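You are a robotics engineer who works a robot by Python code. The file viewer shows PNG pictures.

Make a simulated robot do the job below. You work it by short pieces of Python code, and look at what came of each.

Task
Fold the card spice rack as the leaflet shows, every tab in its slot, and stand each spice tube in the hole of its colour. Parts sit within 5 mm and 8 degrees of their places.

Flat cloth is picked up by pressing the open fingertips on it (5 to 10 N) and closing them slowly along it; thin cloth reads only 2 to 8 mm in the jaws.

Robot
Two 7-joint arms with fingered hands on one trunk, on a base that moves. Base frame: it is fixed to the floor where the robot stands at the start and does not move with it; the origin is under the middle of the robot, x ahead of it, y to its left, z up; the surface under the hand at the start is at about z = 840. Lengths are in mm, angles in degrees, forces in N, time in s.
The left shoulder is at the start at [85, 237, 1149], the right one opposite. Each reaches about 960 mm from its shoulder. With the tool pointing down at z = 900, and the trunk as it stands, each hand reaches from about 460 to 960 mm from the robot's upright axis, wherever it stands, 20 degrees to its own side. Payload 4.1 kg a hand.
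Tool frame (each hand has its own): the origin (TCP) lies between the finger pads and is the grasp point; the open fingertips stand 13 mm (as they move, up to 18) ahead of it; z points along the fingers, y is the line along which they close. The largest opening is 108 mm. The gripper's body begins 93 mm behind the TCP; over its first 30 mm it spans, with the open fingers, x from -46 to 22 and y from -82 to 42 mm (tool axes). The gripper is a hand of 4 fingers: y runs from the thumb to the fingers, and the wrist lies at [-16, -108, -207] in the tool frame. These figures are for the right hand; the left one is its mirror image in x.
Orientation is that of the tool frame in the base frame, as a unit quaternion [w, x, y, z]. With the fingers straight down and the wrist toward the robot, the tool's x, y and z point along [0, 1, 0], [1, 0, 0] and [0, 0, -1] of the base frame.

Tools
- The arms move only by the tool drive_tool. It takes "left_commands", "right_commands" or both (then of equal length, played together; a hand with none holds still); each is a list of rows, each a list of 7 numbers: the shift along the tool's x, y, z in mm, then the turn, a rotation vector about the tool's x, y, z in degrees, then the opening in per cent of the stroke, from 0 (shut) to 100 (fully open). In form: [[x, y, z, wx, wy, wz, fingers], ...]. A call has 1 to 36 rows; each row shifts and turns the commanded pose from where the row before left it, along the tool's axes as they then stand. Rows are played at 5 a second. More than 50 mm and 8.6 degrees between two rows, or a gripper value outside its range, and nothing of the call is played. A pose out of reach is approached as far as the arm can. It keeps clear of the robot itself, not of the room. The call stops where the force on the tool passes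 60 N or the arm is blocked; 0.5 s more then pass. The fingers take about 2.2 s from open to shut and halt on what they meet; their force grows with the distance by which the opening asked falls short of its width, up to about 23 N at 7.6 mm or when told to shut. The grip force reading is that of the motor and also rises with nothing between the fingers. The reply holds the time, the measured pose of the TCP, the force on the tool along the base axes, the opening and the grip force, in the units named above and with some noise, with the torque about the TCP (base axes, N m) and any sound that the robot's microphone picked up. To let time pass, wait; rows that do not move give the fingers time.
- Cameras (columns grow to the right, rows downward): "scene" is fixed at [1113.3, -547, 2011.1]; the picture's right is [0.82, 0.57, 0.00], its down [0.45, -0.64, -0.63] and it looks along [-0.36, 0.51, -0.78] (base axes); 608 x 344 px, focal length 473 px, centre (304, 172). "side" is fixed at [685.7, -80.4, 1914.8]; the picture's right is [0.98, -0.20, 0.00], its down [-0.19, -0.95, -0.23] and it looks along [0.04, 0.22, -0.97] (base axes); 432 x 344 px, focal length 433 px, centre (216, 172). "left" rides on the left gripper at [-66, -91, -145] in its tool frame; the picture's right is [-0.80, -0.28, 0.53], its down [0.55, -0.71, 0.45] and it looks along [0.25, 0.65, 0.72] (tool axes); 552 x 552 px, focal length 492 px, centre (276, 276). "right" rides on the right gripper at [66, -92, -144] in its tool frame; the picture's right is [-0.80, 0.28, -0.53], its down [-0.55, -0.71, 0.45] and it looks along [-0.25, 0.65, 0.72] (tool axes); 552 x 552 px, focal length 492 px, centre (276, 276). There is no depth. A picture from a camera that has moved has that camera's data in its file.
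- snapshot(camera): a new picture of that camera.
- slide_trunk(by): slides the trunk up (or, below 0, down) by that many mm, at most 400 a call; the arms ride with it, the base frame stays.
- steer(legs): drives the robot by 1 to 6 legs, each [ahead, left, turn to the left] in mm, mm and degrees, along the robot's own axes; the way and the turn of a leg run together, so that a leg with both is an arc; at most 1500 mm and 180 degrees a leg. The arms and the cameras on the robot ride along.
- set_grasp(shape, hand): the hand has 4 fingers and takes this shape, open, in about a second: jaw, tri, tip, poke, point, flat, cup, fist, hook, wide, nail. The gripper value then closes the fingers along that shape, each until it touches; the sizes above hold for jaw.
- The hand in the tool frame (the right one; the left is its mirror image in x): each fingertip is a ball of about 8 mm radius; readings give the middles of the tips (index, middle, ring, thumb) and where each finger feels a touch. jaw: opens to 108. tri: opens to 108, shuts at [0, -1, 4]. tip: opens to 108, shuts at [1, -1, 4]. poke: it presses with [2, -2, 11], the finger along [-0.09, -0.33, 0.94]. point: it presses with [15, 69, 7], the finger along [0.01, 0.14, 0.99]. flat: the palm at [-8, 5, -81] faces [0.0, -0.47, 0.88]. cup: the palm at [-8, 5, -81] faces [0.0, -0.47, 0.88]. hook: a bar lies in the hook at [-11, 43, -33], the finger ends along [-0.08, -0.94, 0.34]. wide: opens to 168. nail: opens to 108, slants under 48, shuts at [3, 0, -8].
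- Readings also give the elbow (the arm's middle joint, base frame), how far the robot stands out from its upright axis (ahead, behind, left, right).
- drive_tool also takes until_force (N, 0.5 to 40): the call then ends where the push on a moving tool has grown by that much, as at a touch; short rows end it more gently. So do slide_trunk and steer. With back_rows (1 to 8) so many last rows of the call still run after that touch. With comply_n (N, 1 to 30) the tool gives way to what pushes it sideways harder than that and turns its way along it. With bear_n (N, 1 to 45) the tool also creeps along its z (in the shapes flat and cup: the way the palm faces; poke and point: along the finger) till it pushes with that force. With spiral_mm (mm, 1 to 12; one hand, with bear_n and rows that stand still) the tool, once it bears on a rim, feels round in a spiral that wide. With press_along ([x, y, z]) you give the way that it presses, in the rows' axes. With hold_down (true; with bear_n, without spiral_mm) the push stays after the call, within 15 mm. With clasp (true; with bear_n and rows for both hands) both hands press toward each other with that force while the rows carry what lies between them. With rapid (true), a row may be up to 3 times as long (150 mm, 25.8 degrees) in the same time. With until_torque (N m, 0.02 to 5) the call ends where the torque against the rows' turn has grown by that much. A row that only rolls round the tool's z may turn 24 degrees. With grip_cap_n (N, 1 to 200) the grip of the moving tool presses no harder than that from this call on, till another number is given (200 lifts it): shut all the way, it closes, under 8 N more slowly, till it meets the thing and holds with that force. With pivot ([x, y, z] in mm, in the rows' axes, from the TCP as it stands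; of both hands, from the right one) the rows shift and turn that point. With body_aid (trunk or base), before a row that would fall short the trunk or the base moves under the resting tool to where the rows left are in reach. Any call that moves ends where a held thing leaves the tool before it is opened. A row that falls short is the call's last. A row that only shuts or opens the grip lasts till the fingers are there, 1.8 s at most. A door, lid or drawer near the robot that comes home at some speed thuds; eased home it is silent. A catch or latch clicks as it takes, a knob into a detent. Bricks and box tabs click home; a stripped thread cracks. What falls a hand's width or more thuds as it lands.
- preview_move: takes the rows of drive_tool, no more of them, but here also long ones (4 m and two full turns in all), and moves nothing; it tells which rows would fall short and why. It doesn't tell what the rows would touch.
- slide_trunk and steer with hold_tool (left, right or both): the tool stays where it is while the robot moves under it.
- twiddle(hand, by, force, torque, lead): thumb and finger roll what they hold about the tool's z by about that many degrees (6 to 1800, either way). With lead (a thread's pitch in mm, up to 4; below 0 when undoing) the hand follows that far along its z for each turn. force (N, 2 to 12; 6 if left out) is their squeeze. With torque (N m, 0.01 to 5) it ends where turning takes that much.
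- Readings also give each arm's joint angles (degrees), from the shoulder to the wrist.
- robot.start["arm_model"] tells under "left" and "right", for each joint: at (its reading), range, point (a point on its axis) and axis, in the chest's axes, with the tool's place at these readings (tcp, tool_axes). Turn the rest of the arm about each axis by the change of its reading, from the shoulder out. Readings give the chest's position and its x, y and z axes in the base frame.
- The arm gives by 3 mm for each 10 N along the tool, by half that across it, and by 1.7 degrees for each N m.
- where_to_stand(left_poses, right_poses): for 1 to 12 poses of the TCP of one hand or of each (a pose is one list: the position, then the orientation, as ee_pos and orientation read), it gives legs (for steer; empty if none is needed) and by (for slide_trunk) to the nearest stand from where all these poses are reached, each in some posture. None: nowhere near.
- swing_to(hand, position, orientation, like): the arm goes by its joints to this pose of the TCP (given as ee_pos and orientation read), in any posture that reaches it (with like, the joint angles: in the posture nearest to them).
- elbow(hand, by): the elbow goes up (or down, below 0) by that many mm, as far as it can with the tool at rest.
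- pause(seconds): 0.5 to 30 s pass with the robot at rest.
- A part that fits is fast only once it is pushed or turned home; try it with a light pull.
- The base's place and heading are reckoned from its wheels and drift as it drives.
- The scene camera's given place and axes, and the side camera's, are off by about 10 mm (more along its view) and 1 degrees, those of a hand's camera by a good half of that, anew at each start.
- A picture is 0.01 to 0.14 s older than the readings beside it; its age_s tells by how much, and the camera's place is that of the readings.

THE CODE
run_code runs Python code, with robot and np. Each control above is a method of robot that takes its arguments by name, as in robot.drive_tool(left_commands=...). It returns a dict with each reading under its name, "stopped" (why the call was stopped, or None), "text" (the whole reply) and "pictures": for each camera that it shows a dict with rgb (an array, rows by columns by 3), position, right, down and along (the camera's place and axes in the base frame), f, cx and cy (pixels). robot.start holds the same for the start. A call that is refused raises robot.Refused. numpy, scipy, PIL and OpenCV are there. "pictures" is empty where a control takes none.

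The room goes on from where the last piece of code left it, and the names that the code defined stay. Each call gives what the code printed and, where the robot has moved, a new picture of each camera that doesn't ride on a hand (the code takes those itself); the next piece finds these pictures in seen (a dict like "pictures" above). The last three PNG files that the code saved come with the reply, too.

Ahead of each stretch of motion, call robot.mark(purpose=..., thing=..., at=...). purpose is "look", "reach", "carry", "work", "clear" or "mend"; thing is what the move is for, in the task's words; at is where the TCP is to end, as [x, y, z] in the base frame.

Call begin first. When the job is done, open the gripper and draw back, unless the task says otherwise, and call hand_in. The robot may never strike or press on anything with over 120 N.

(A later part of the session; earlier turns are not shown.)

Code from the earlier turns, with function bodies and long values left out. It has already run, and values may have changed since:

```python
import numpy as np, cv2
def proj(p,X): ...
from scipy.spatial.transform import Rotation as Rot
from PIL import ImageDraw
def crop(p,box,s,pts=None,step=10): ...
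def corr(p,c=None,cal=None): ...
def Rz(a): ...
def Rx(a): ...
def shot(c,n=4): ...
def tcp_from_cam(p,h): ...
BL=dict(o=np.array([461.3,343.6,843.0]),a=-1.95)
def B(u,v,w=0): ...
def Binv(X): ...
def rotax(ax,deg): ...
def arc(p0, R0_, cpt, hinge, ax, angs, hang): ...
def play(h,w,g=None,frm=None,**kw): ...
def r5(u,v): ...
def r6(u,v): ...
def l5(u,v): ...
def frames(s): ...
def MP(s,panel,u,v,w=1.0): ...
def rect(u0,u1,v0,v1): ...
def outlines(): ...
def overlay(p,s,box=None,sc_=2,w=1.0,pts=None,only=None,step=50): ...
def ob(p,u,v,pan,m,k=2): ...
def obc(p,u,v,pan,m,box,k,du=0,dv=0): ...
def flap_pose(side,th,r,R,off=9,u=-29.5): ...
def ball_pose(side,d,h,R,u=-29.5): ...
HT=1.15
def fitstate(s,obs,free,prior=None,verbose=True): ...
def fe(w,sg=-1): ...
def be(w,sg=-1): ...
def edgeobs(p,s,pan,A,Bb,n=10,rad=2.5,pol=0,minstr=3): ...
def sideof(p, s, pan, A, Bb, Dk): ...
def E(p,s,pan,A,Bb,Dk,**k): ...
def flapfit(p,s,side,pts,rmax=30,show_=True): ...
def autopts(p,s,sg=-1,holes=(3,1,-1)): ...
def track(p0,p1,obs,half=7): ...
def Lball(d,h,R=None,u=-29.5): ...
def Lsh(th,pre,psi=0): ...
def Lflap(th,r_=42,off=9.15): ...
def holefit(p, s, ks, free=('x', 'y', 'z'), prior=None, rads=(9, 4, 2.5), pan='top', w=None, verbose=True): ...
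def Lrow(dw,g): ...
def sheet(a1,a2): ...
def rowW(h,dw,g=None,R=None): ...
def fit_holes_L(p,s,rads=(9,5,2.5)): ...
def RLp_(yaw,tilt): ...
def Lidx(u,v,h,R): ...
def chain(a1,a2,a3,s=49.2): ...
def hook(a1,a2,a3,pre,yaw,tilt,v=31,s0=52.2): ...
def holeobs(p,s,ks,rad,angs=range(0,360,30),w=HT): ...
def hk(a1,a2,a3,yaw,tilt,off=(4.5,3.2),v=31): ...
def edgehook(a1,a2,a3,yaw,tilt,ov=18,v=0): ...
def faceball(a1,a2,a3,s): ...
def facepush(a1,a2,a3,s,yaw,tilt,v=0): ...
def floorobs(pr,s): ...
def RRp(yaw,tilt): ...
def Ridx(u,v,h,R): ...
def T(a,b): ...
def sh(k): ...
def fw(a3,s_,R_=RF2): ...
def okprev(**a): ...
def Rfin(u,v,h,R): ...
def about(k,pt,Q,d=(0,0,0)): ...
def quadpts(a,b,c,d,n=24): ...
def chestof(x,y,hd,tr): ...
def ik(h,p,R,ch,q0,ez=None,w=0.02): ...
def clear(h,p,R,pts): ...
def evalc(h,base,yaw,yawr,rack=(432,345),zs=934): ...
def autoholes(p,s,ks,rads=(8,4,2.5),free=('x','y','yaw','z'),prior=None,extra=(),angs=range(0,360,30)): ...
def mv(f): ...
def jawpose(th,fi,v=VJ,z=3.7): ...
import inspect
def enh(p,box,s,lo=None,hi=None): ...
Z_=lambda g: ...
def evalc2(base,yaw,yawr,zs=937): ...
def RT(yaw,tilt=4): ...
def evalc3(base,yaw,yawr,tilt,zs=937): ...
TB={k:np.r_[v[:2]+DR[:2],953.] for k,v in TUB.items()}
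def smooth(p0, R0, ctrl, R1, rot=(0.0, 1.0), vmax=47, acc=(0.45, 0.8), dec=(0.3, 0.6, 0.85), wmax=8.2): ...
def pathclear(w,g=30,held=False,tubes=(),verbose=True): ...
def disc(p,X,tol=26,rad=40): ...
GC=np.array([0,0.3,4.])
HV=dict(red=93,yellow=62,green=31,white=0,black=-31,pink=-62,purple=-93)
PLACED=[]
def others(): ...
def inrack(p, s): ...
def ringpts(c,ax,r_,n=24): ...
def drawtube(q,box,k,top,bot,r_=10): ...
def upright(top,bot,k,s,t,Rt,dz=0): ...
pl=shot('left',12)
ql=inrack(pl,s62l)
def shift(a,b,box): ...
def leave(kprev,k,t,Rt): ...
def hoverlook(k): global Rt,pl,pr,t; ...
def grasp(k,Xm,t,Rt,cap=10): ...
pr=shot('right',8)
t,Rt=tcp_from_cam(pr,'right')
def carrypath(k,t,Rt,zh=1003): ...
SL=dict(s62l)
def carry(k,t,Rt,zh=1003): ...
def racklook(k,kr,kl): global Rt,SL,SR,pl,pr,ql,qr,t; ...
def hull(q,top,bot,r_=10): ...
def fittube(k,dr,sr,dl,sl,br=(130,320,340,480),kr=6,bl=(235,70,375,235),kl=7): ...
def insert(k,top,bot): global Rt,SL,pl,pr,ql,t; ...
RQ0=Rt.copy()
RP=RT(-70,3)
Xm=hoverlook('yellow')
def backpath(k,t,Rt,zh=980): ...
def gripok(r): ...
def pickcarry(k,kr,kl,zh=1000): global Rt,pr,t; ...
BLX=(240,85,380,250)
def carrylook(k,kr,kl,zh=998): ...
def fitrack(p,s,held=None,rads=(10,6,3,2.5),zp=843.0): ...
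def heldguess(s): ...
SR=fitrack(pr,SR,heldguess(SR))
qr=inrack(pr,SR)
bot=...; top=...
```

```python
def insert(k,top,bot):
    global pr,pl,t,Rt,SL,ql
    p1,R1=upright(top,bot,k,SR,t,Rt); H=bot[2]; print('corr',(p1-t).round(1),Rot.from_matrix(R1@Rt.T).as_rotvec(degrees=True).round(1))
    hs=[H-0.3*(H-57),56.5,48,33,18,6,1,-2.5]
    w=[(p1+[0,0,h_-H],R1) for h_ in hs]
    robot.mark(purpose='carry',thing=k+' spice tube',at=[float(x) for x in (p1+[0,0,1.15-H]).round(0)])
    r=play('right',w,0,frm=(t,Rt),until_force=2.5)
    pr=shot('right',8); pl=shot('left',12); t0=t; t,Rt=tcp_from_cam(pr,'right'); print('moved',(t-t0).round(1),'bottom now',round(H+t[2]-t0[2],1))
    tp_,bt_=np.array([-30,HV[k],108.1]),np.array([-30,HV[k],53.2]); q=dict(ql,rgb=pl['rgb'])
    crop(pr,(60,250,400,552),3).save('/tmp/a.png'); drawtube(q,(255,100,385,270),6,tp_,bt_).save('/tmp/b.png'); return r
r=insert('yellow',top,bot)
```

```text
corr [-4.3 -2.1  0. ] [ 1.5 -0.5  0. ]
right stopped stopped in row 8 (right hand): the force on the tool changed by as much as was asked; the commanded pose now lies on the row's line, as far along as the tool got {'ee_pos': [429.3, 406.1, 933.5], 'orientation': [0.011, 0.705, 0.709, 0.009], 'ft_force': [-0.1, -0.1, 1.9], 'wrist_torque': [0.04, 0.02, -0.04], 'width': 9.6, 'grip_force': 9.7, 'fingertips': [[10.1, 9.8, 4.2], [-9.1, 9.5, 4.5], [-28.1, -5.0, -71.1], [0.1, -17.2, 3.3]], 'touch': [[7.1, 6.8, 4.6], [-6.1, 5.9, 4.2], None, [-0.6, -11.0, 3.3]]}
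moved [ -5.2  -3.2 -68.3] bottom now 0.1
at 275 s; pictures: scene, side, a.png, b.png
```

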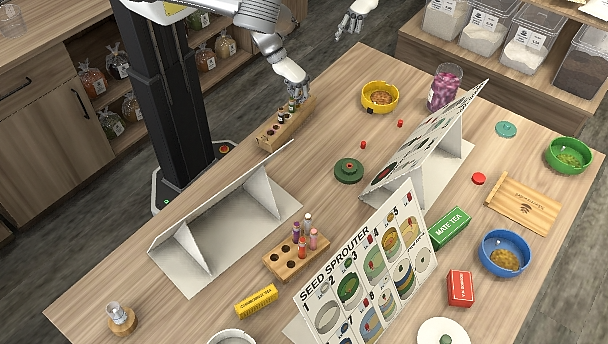

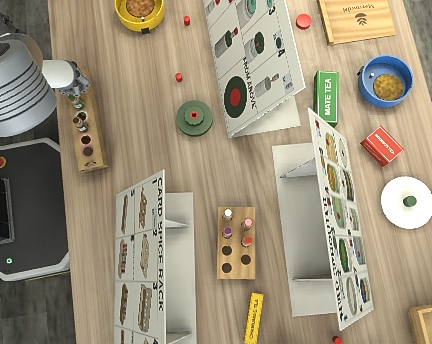

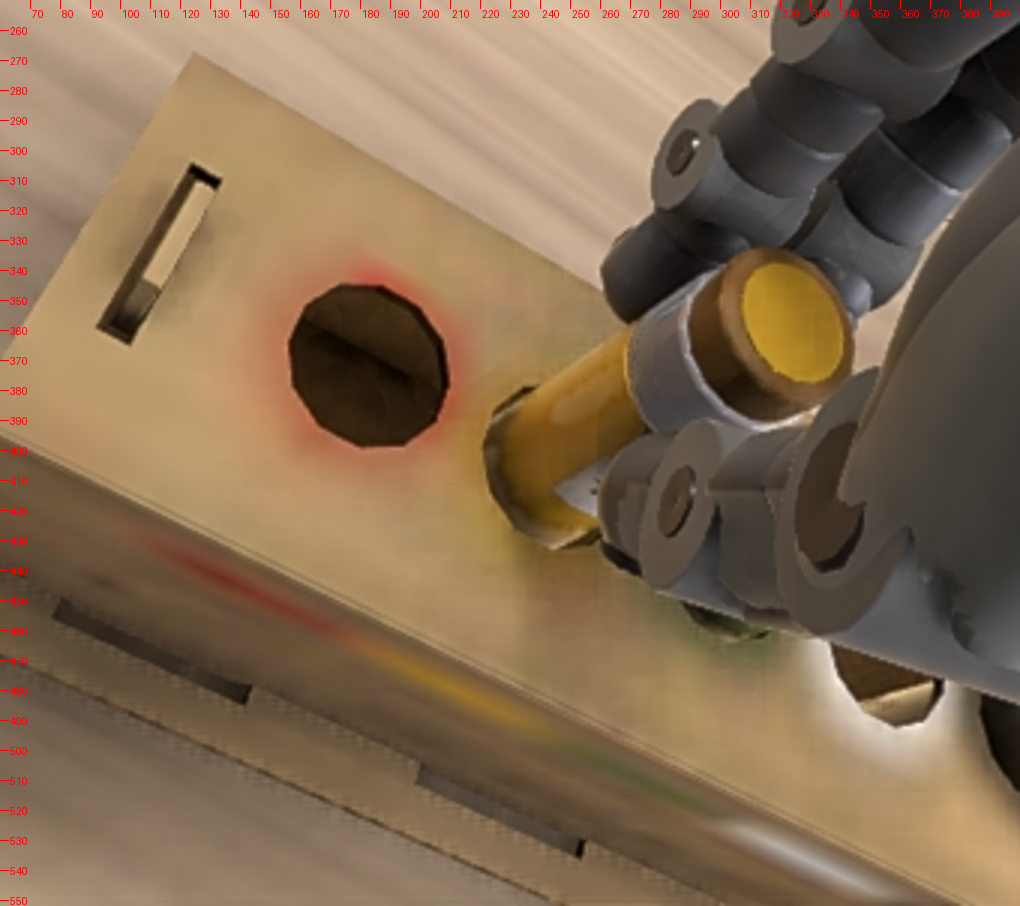

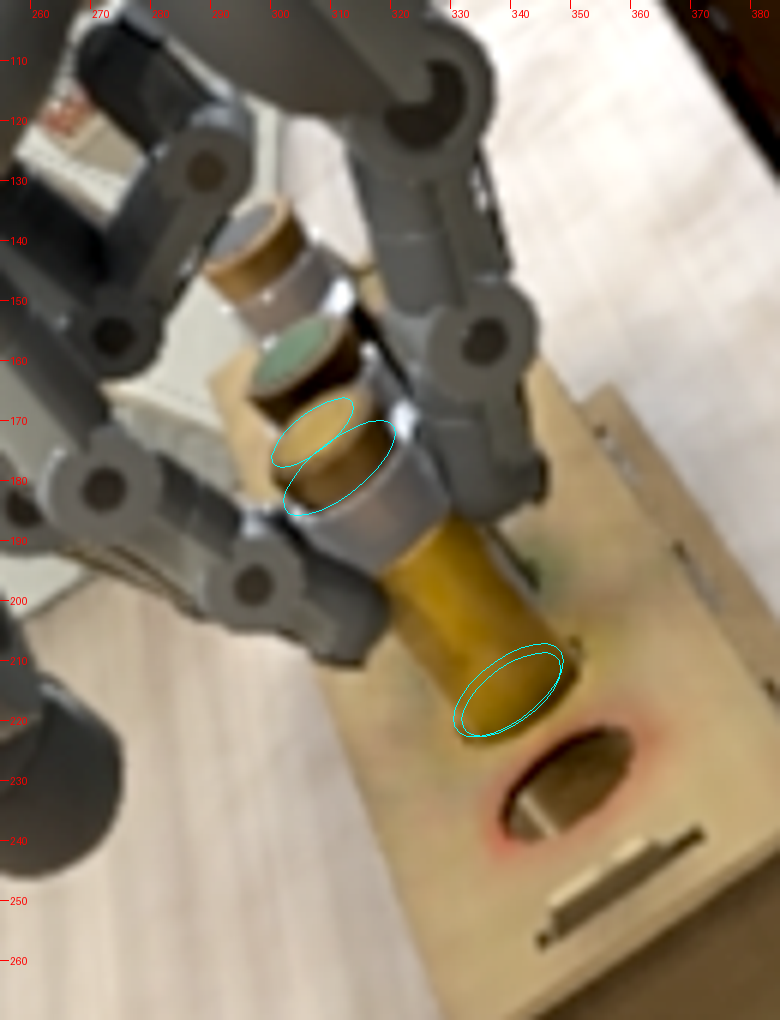

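```python
PLACED.append('yellow'); RP=RT(-70,1); RQ=RQ0.copy()
r=leave('yellow','red',t,Rt); Xm=hoverlook('red')
```

```text
clearance (3, 'Tth', 0) (14, 'Tth', 15)
every row is in reach
33.1 None
right stopped None {'ee_pos': [765.5, -34.0, 980.3], 'orientation': [0.004, 0.985, 0.173, -0.008], 'ft_force': [0.1, -0.5, 0.0], 'wrist_torque': [0.0, 0.0, -0.01], 'width': 32.7, 'grip_force': 0.1, 'fingertips': [[9.0, 23.0, 3.8], [-10.6, 23.5, 3.8], [-26.5, -7.6, -59.4], [-2.6, -24.8, 2.5]]}
[466.0, -58.7, 1375.8] [81.1, 37.3, -108.8, 48.9, -105.0, 68.6, -70.8]
tcp [765.9 -36.9 978.7] red [769.1 -36.1 953. ] [-0.5 -0.1 -0. ] [7.03 7.33] [183.  69.  60.]
at 280 s; pictures: scene, side, a.png, b.png
```

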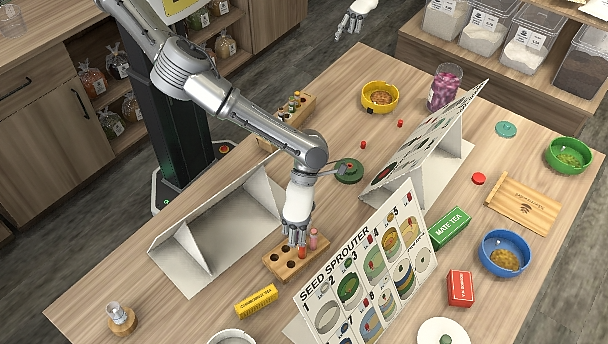

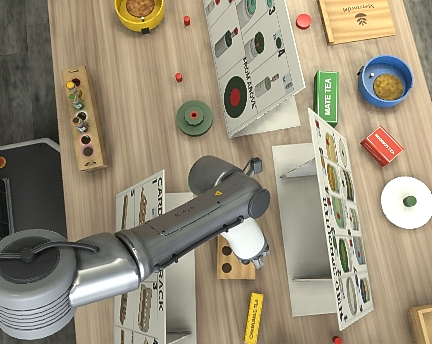

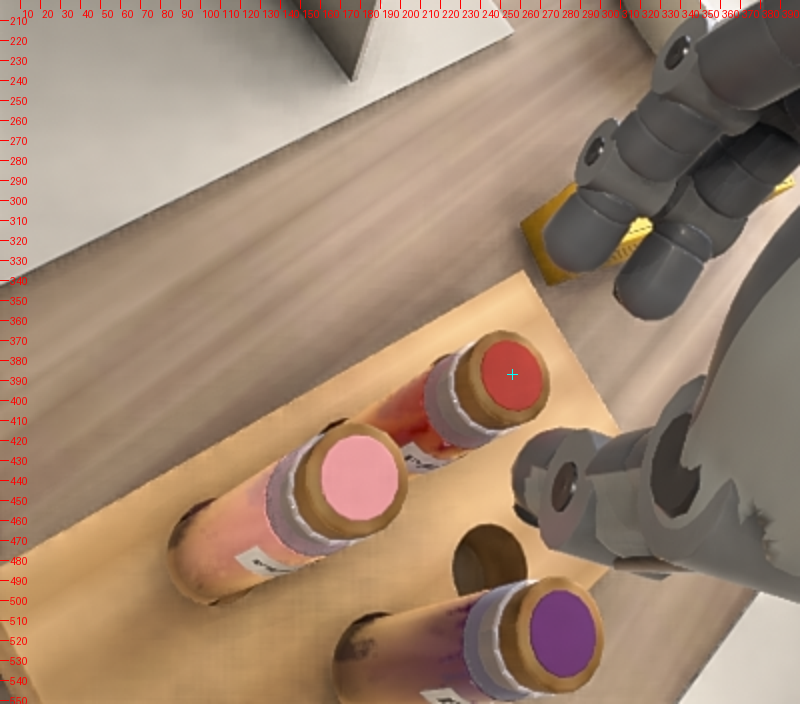

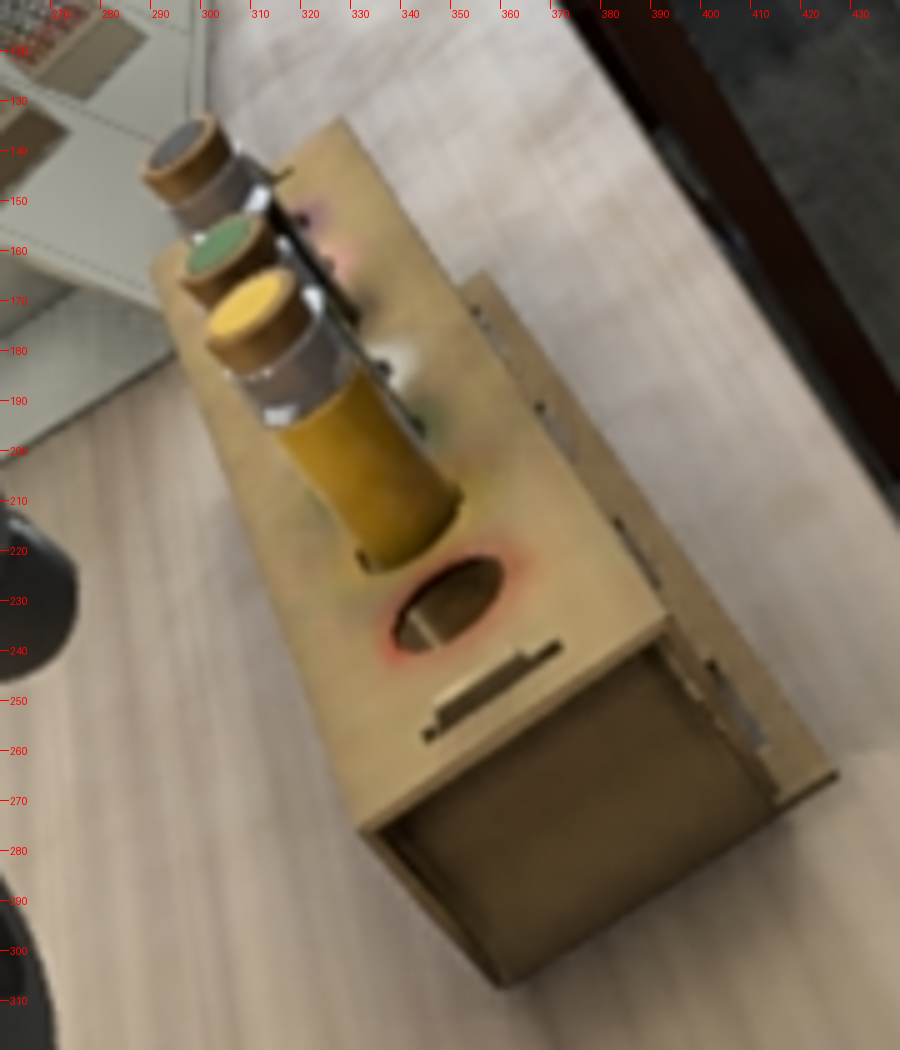

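```python
BL['o']=np.array([460.5,346.5,841.1]); BL['a']=2.6; YAWP=2.6
_s=inspect.getsource(fitrack).replace("yaw=(2.15,0.08)","yaw=(YAWP,0.1)"); exec(_s)
def gripok(r):
    tc=r.get('right_touch') or [None]*4; f=np.array(r['right_fingertips'])
    return r['stopped'] is None and 25<(f[0,1]+f[1,1])/2-f[3,1]<33 and all(tc[i] is not None for i in(0,1,3)) and np.linalg.norm(r['right_mean force'])<3
def racklook(k,*a):
    global pr,pl,t,Rt,SR,SL,qr,ql
    pr=shot('right',12); pl=shot('left',12); t,Rt=tcp_from_cam(pr,'right')
    SR=dict(SR,x=BL['o'][0],y=BL['o'][1]+0.7,yaw=YAWP); SR=fitrack(pr,SR,heldguess(SR)); qr=inrack(pr,SR)
def pickcarry(k,zh=996):
    global t,Rt,pr
    r=grasp(k,Xm,t,Rt,cap=9)
    pr=shot('right',6); t,Rt=tcp_from_cam(pr,'right'); c,rr,col=disc(pr,Xm); print(t.round(1),rr.round(2),proj(corr(pr),c).round(1),'top in tool',(Rt.T@(c-t)).round(1))
    if not gripok(r): crop(corr(pr),(60,250,400,552),3,pts=[Xm]).save('/tmp/a.png'); print('CHECK'); return
    carrylook(k,None,None,zh)
# rack in the left camera, taken now while the red hole is unhidden
def fitleft(p,s):
    for rad in(4,2.5,2):
        o=[]
        if 'red' not in PLACED:
            for a in range(0,360,30):
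                A=np.array((82+11.5*np.cos(np.radians(a)),93+11.5*np.sin(np.radians(a)),-HT));Bb=np.array((82+11.5*np.cos(np.radians(a+30)),93+11.5*np.sin(np.radians(a+30)),-HT))
                o+=E(p,s,'top',A*.7+Bb*.3,A*.3+Bb*.7,(82,93,-HT),n=2,rad=rad,minstr=2)
        s=fitstate(s,o,['x','y'],verbose=False)
    print({k:round(s[k],2) for k in('x','y','yaw','z')}); return s
SL=fitleft(pl,dict(SL,yaw=2.4,x=458.7)); QL_=inrack(pl,SL); overlay(pl,SL,(260,110,440,320),5,-HT,only=['top']).save('/tmp/d.png')
BLX=(240,100,385,270)
pickcarry('red'); ql=dict(QL_,rgb=pl['rgb'])
```

```text
{'x': 460.11, 'y': 344.14, 'yaw': 2.4, 'z': 842.93}
corr [  3.1   1.1 -42.2]
right stopped None {'ee_pos': [766.5, -33.8, 939.3], 'orientation': [0.0, 0.985, 0.173, -0.01], 'ft_force': [-0.2, 0.1, 1.0], 'mean force': [-0.13, -0.11, 0.13], 'wrist_torque': [-0.01, 0.0, 0.0], 'width': 13.6, 'grip_force': 6.0, 'fingertips': [[8.8, 14.2, 3.6], [-9.3, 12.2, 3.9], [-27.6, -7.3, -65.4], [-0.3, -17.3, 2.7]], 'touch': [[5.6, 8.1, 4.1], [-4.6, 7.7, 3.0], None, [-0.4, -11.1, 2.9]]}
[770.6 -35.5 938.9] [7.32 7.45] [321.4 363.3] top in tool [ -0.9  -0.4 -14. ]
clearance (7, 'Tth', 0) (11, 'Ttube', 14) 20
every row is in reach
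right stopped None {'ee_pos': [426.1, 438.5, 992.9], 'orientation': [0.008, 0.707, 0.707, 0.008], 'ft_force': [-0.4, -0.1, -0.9], 'wrist_torque': [0.0, 0.01, -0.01], 'width': 12.9, 'grip_force': 8.8, 'fingertips': [[10.0, 12.2, 3.1], [-9.5, 10.7, 4.4], [-26.5, -4.1, -71.4], [-0.3, -17.3, 2.7]], 'touch': [[6.5, 7.7, 3.4], [-5.9, 6.6, 3.8], None, [0.0, -10.9, 2.8]]}
[454.7, 210.5, 1415.4] [98.5, 0.1, -105.5, 99.9, -127.0, 79.0, -47.1]
right 34 {'x': 460.36, 'y': 348.5, 'yaw': 2.68, 'z': 843.1}
at 287 s; pictures: scene, side, a.png, b.png, c.png
```

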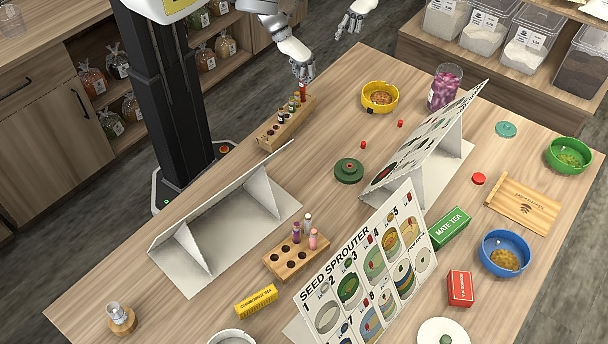

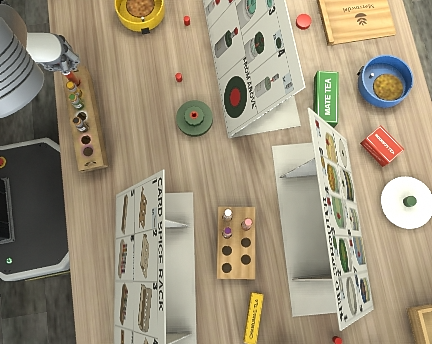

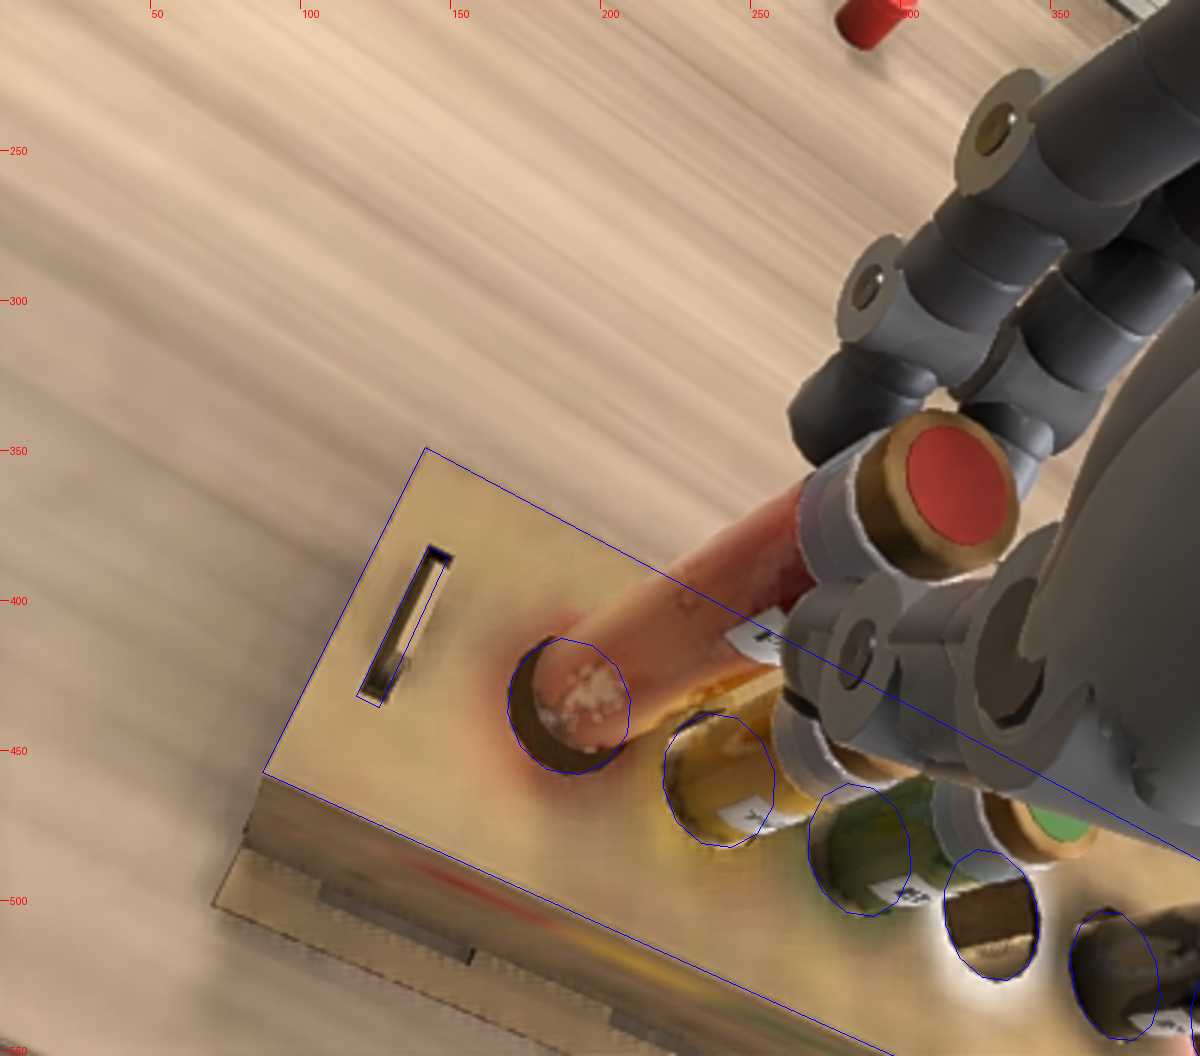

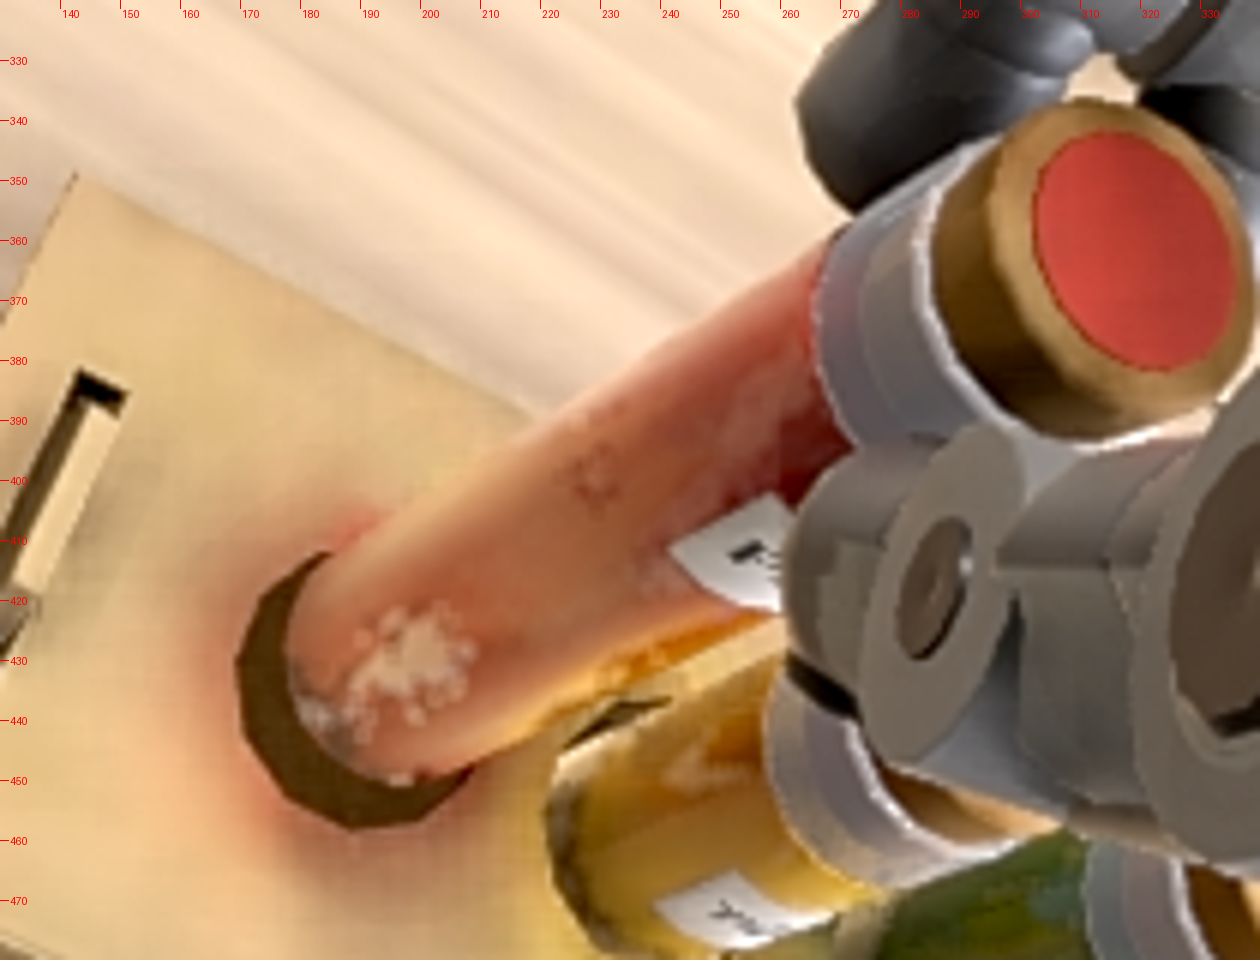

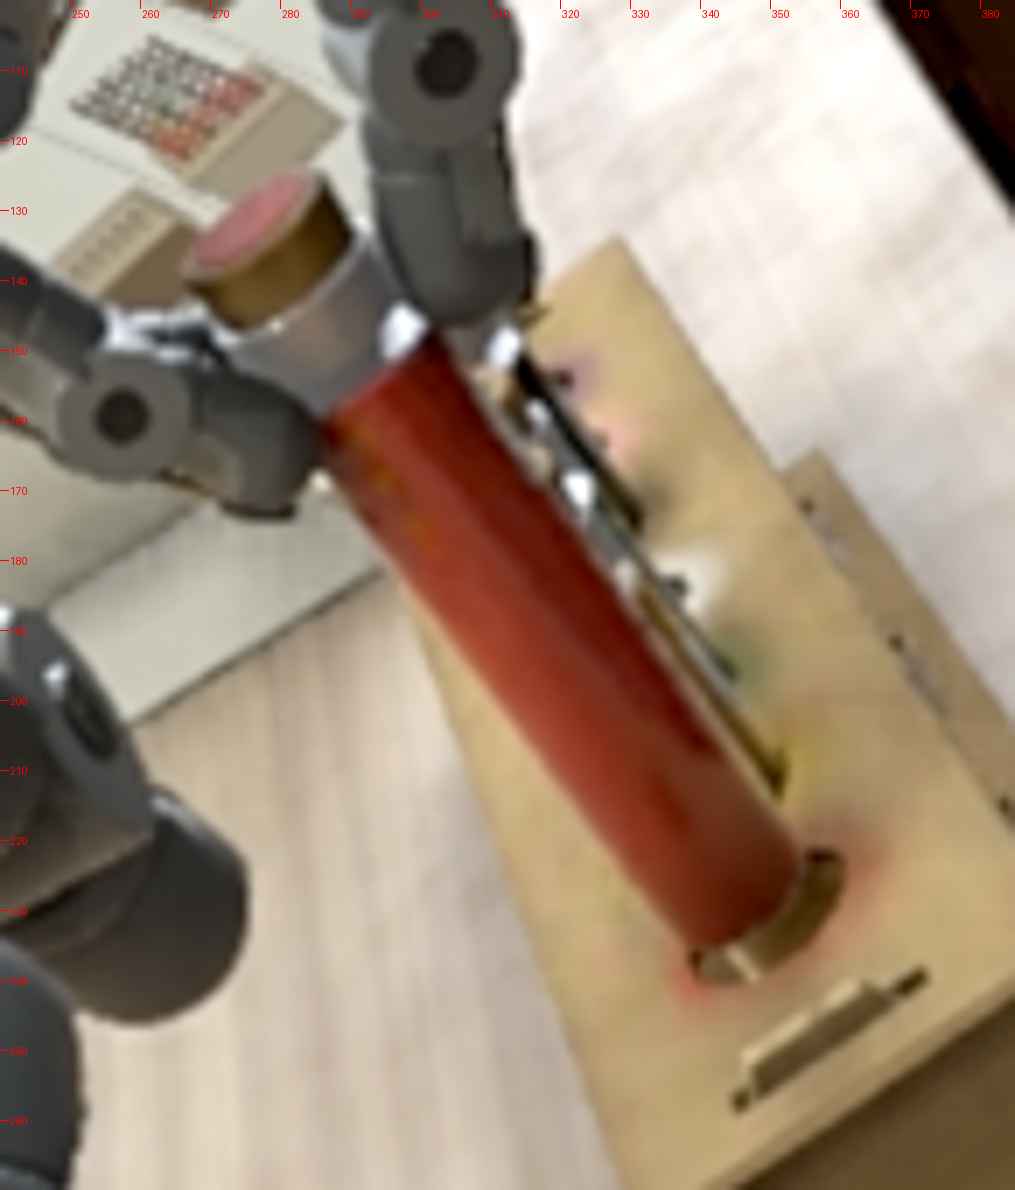

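```python
def holesL(box,k):
    im=enh(ql,box,k); d=ImageDraw.Draw(im)
    for v in HV.values(): d.line([tuple((proj(ql,x)-box[:2])*k) for x in ringpts(np.array([-30,v,53.15]),np.array([0,0,1.]),11.5)],fill=(0,0,255))
    for poly in([(0,-135),(-60,-135),(-60,135),(0,135),(0,-135)],[(-16.2,123),(-44,123),(-44,127),(-16.2,127),(-16.2,123)]): d.line([tuple((proj(ql,np.array([u,v,53.15]))-box[:2])*k) for u,v in poly],fill=(0,0,255))
    return im
top,bot=fittube('red',(1135,252),[(288,660),(295,605),(303,715),(345,765),(405,786),(470,767),(560,727),(440,480),(560,405),(680,330),(790,262)],(255,218),[(690,940),(715,951),(760,925),(795,885),(798,845),(715,740),(560,510),(450,350),(390,570),(480,690),(600,845)],bl=BLX)
holesL((280,120,400,290),7).save('/tmp/c.png')
```

```text
top [-30.9  93.5 165.3] bot [-28.4  92.7  58.2] L 107.1 [-0.7 -0.6 -1.   0.4  0.2 -0.2  0.3 -0.5 -0.   0.8  1.3  1.7  1.5  1.2
  0.9  0.5 -1.3  0.8  0.4  0.2  0.1 -1.  -0.3 -0.1  0.5  0.3 -0.3]
at 287 s; pictures: a.png, b.png, c.png
```

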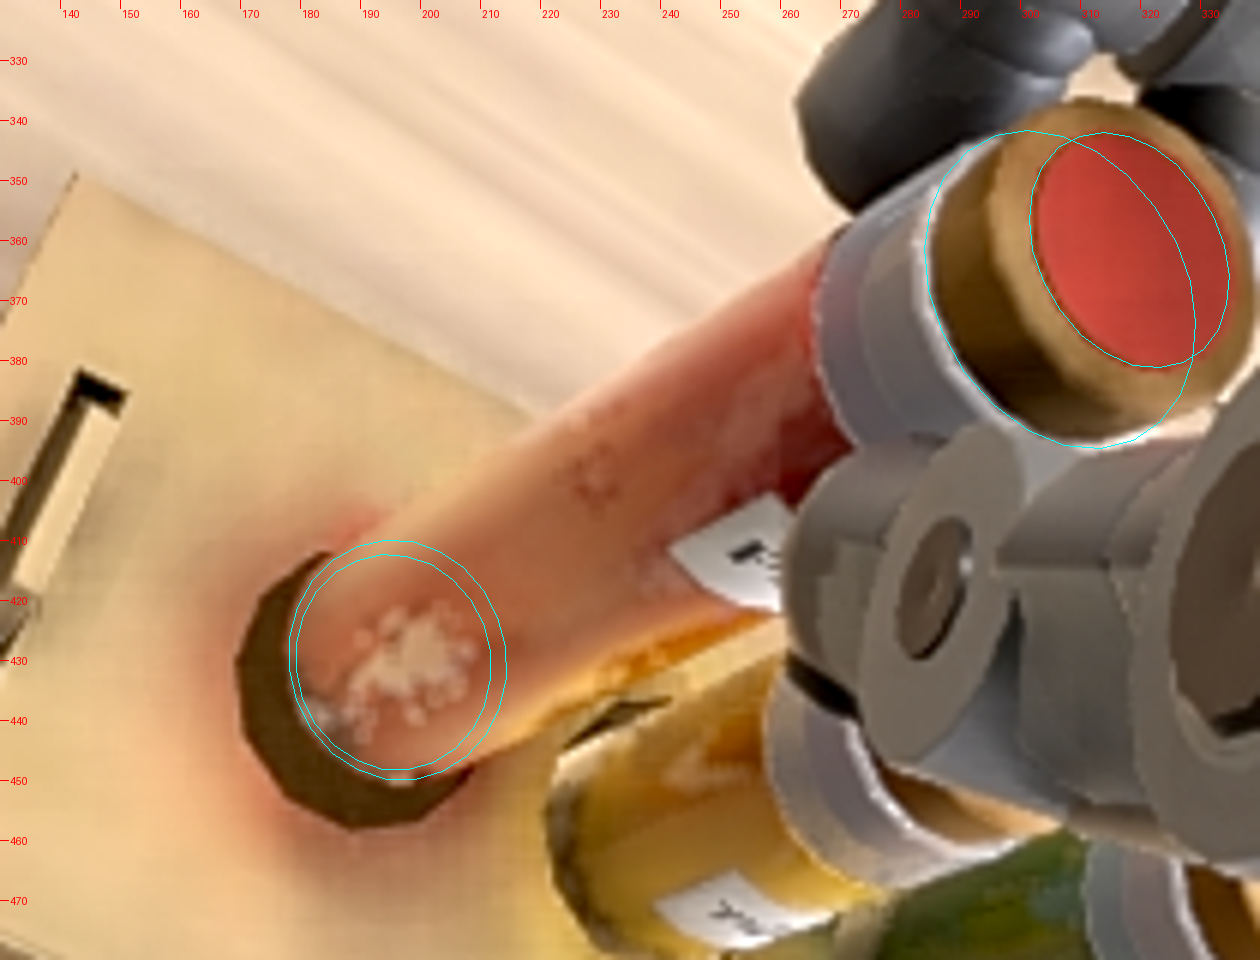

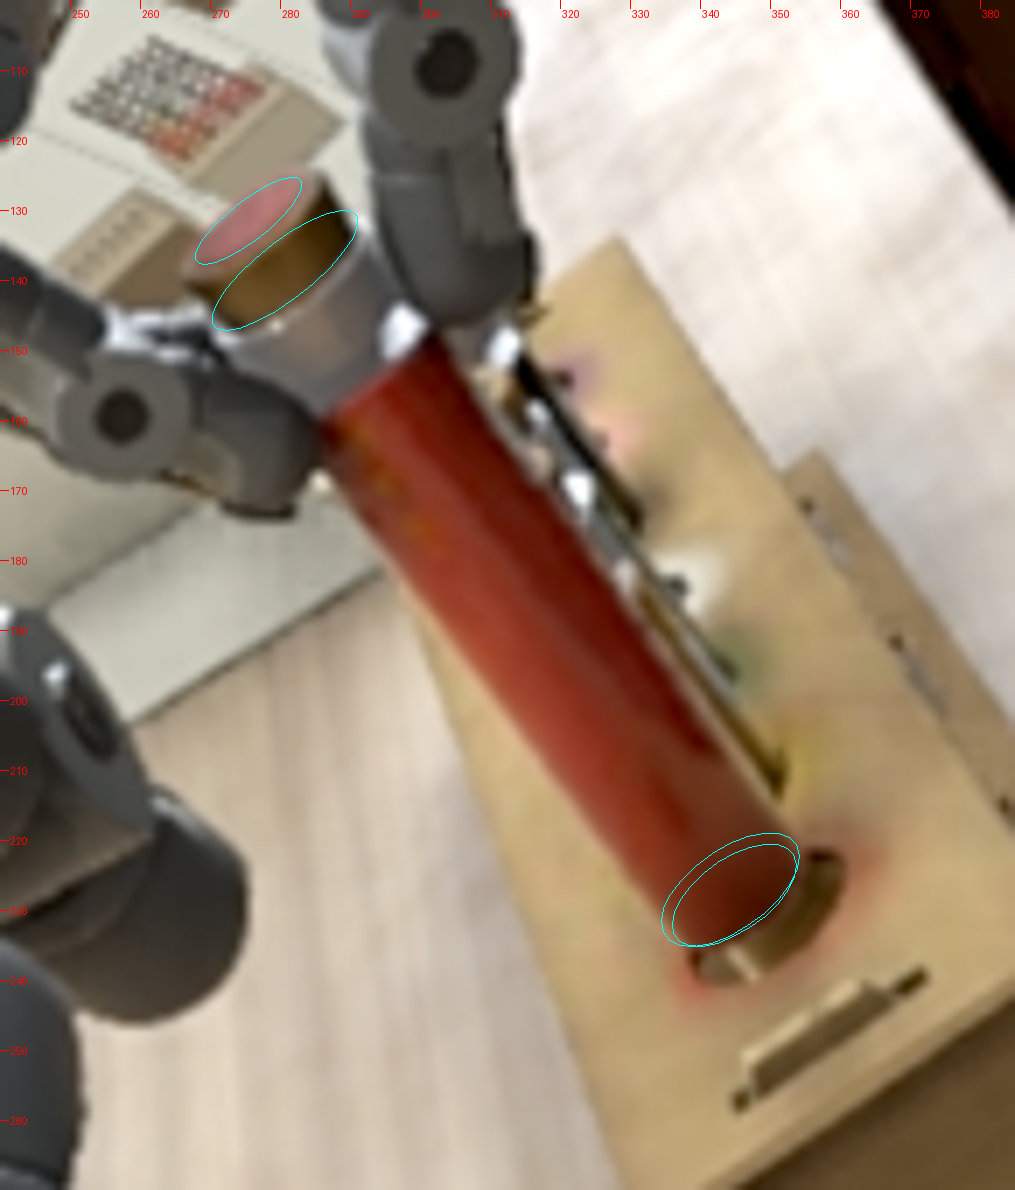

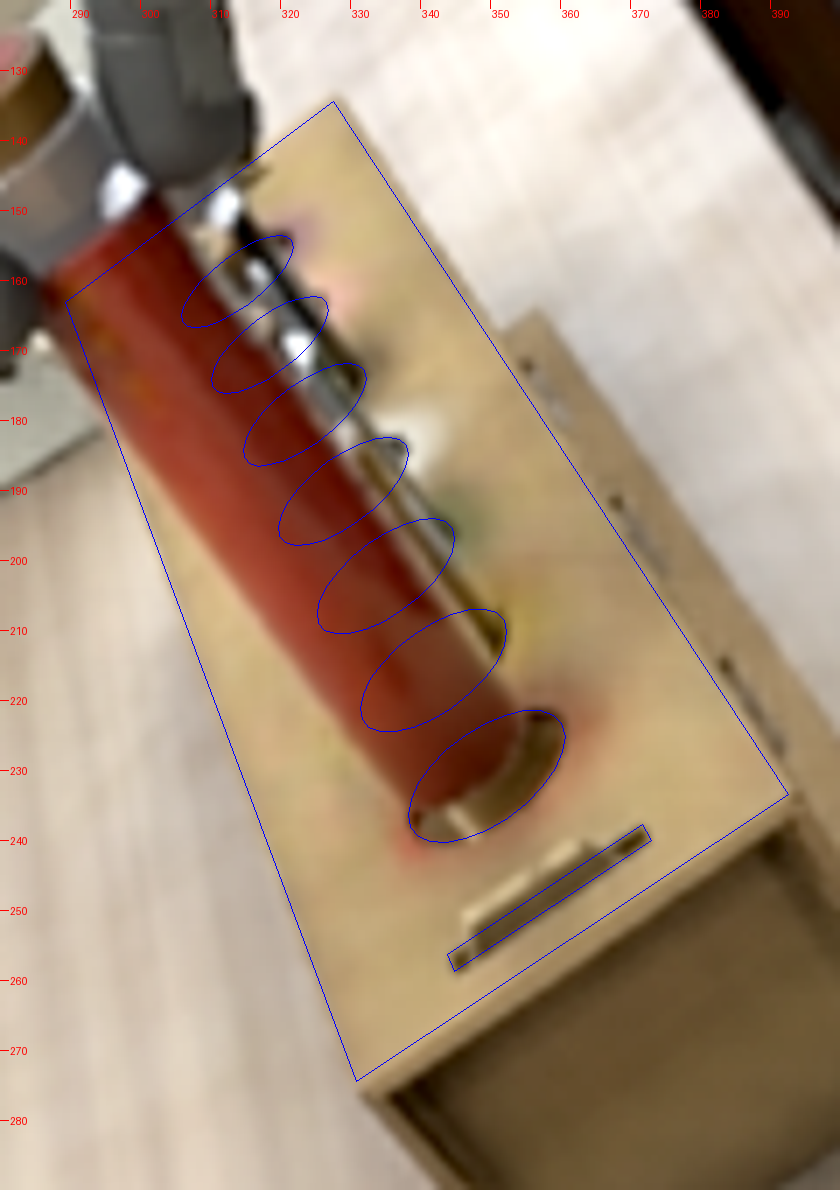

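```python
r=insert('red',top,bot)
```

```text
corr [ 0.5 -0.3 -0. ] [ 0.3  1.4 -0. ]
right stopped stopped in row 8 (right hand): the force on the tool changed by as much as was asked; the commanded pose now lies on the row's line, as far along as the tool got {'ee_pos': [427.9, 442.8, 936.7], 'orientation': [-0.001, 0.706, 0.708, 0.002], 'ft_force': [0.2, 0.3, -1.3], 'wrist_torque': [-0.08, -0.01, -0.01], 'width': 12.4, 'grip_force': 9.1, 'fingertips': [[9.6, 11.7, 5.0], [-9.5, 10.7, 4.4], [-26.5, -4.1, -71.4], [-0.3, -17.3, 2.7]], 'touch': [[7.2, 7.9, 5.4], [-6.2, 6.6, 3.5], None, [-0.2, -11.0, 2.5]]}
moved [  2.7   3.3 -57. ] bottom now 1.2
at 291 s; pictures: scene, side, a.png, b.png
```

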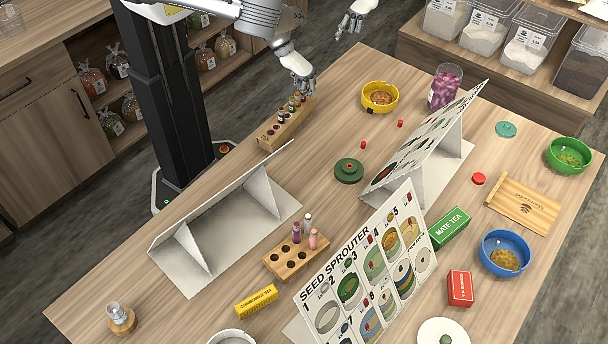

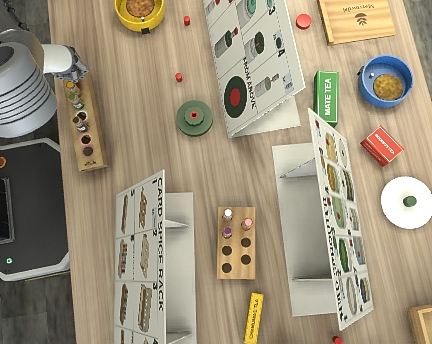

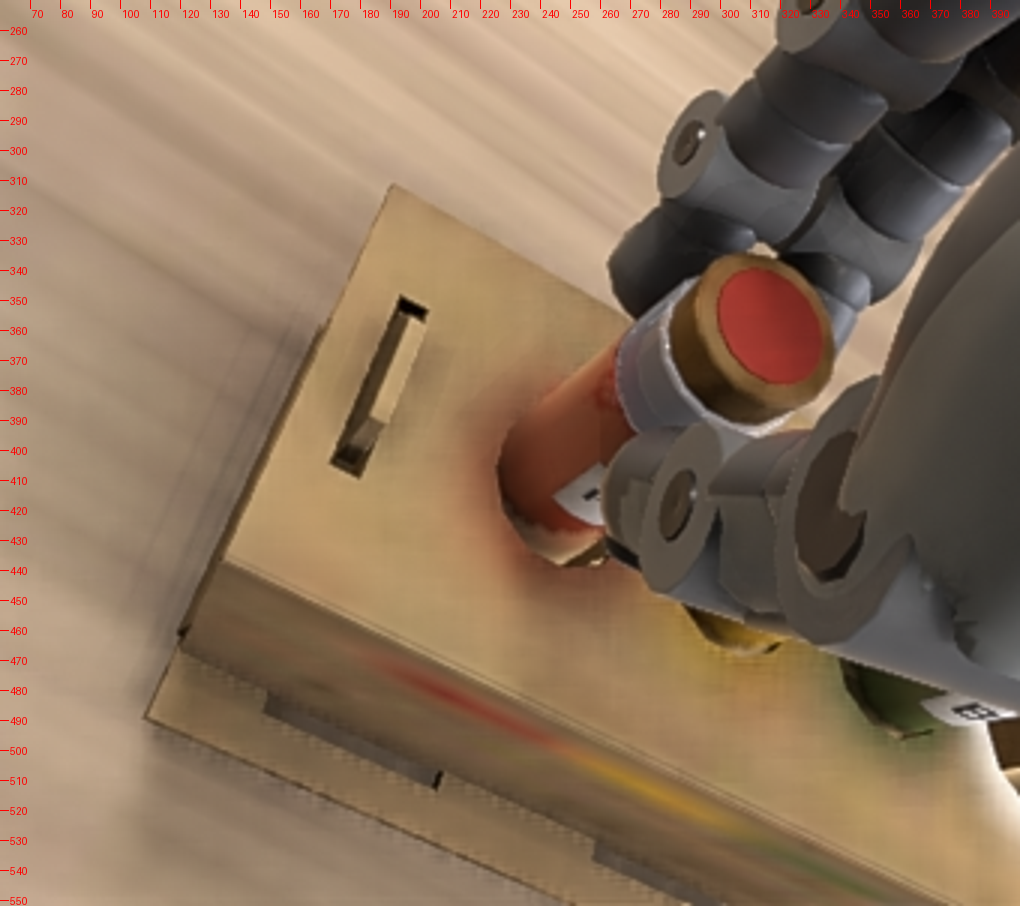

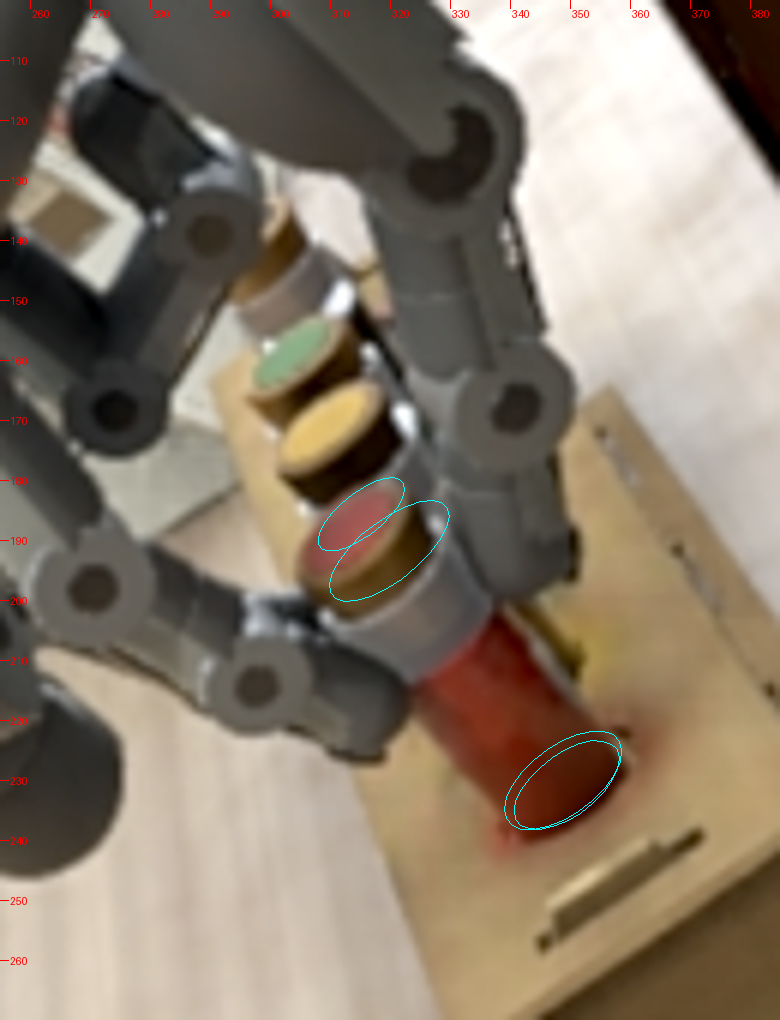

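```python
PLACED.append('red'); RP=RT(-70,0.5)
r=leave('red','pink',t,Rt); Xm=hoverlook('pink')
```

```text
clearance (1, 'Tth', 0) (14, 'Tth', 14)
every row is in reach
31.9 None
right stopped None {'ee_pos': [776.8, -1.3, 979.1], 'orientation': [0.001, 0.985, 0.173, -0.007], 'ft_force': [0.7, 0.5, 0.1], 'wrist_torque': [0.0, 0.03, 0.0], 'width': 31.7, 'grip_force': 0.1, 'fingertips': [[8.6, 24.0, 5.4], [-10.9, 23.6, 4.2], [-26.6, -6.4, -59.4], [-1.6, -24.5, 3.0]]}
[468.0, -30.7, 1356.2] [79.7, 33.2, -103.3, 44.0, -107.9, 71.5, -72.3]
tcp [779.8  -2.2 979.7] pink [778.6   3.1 953. ] [0.4 0.5 0. ] [7.14 7.26] [234. 158. 160.]
at 297 s; pictures: scene, side, a.png, b.png
```

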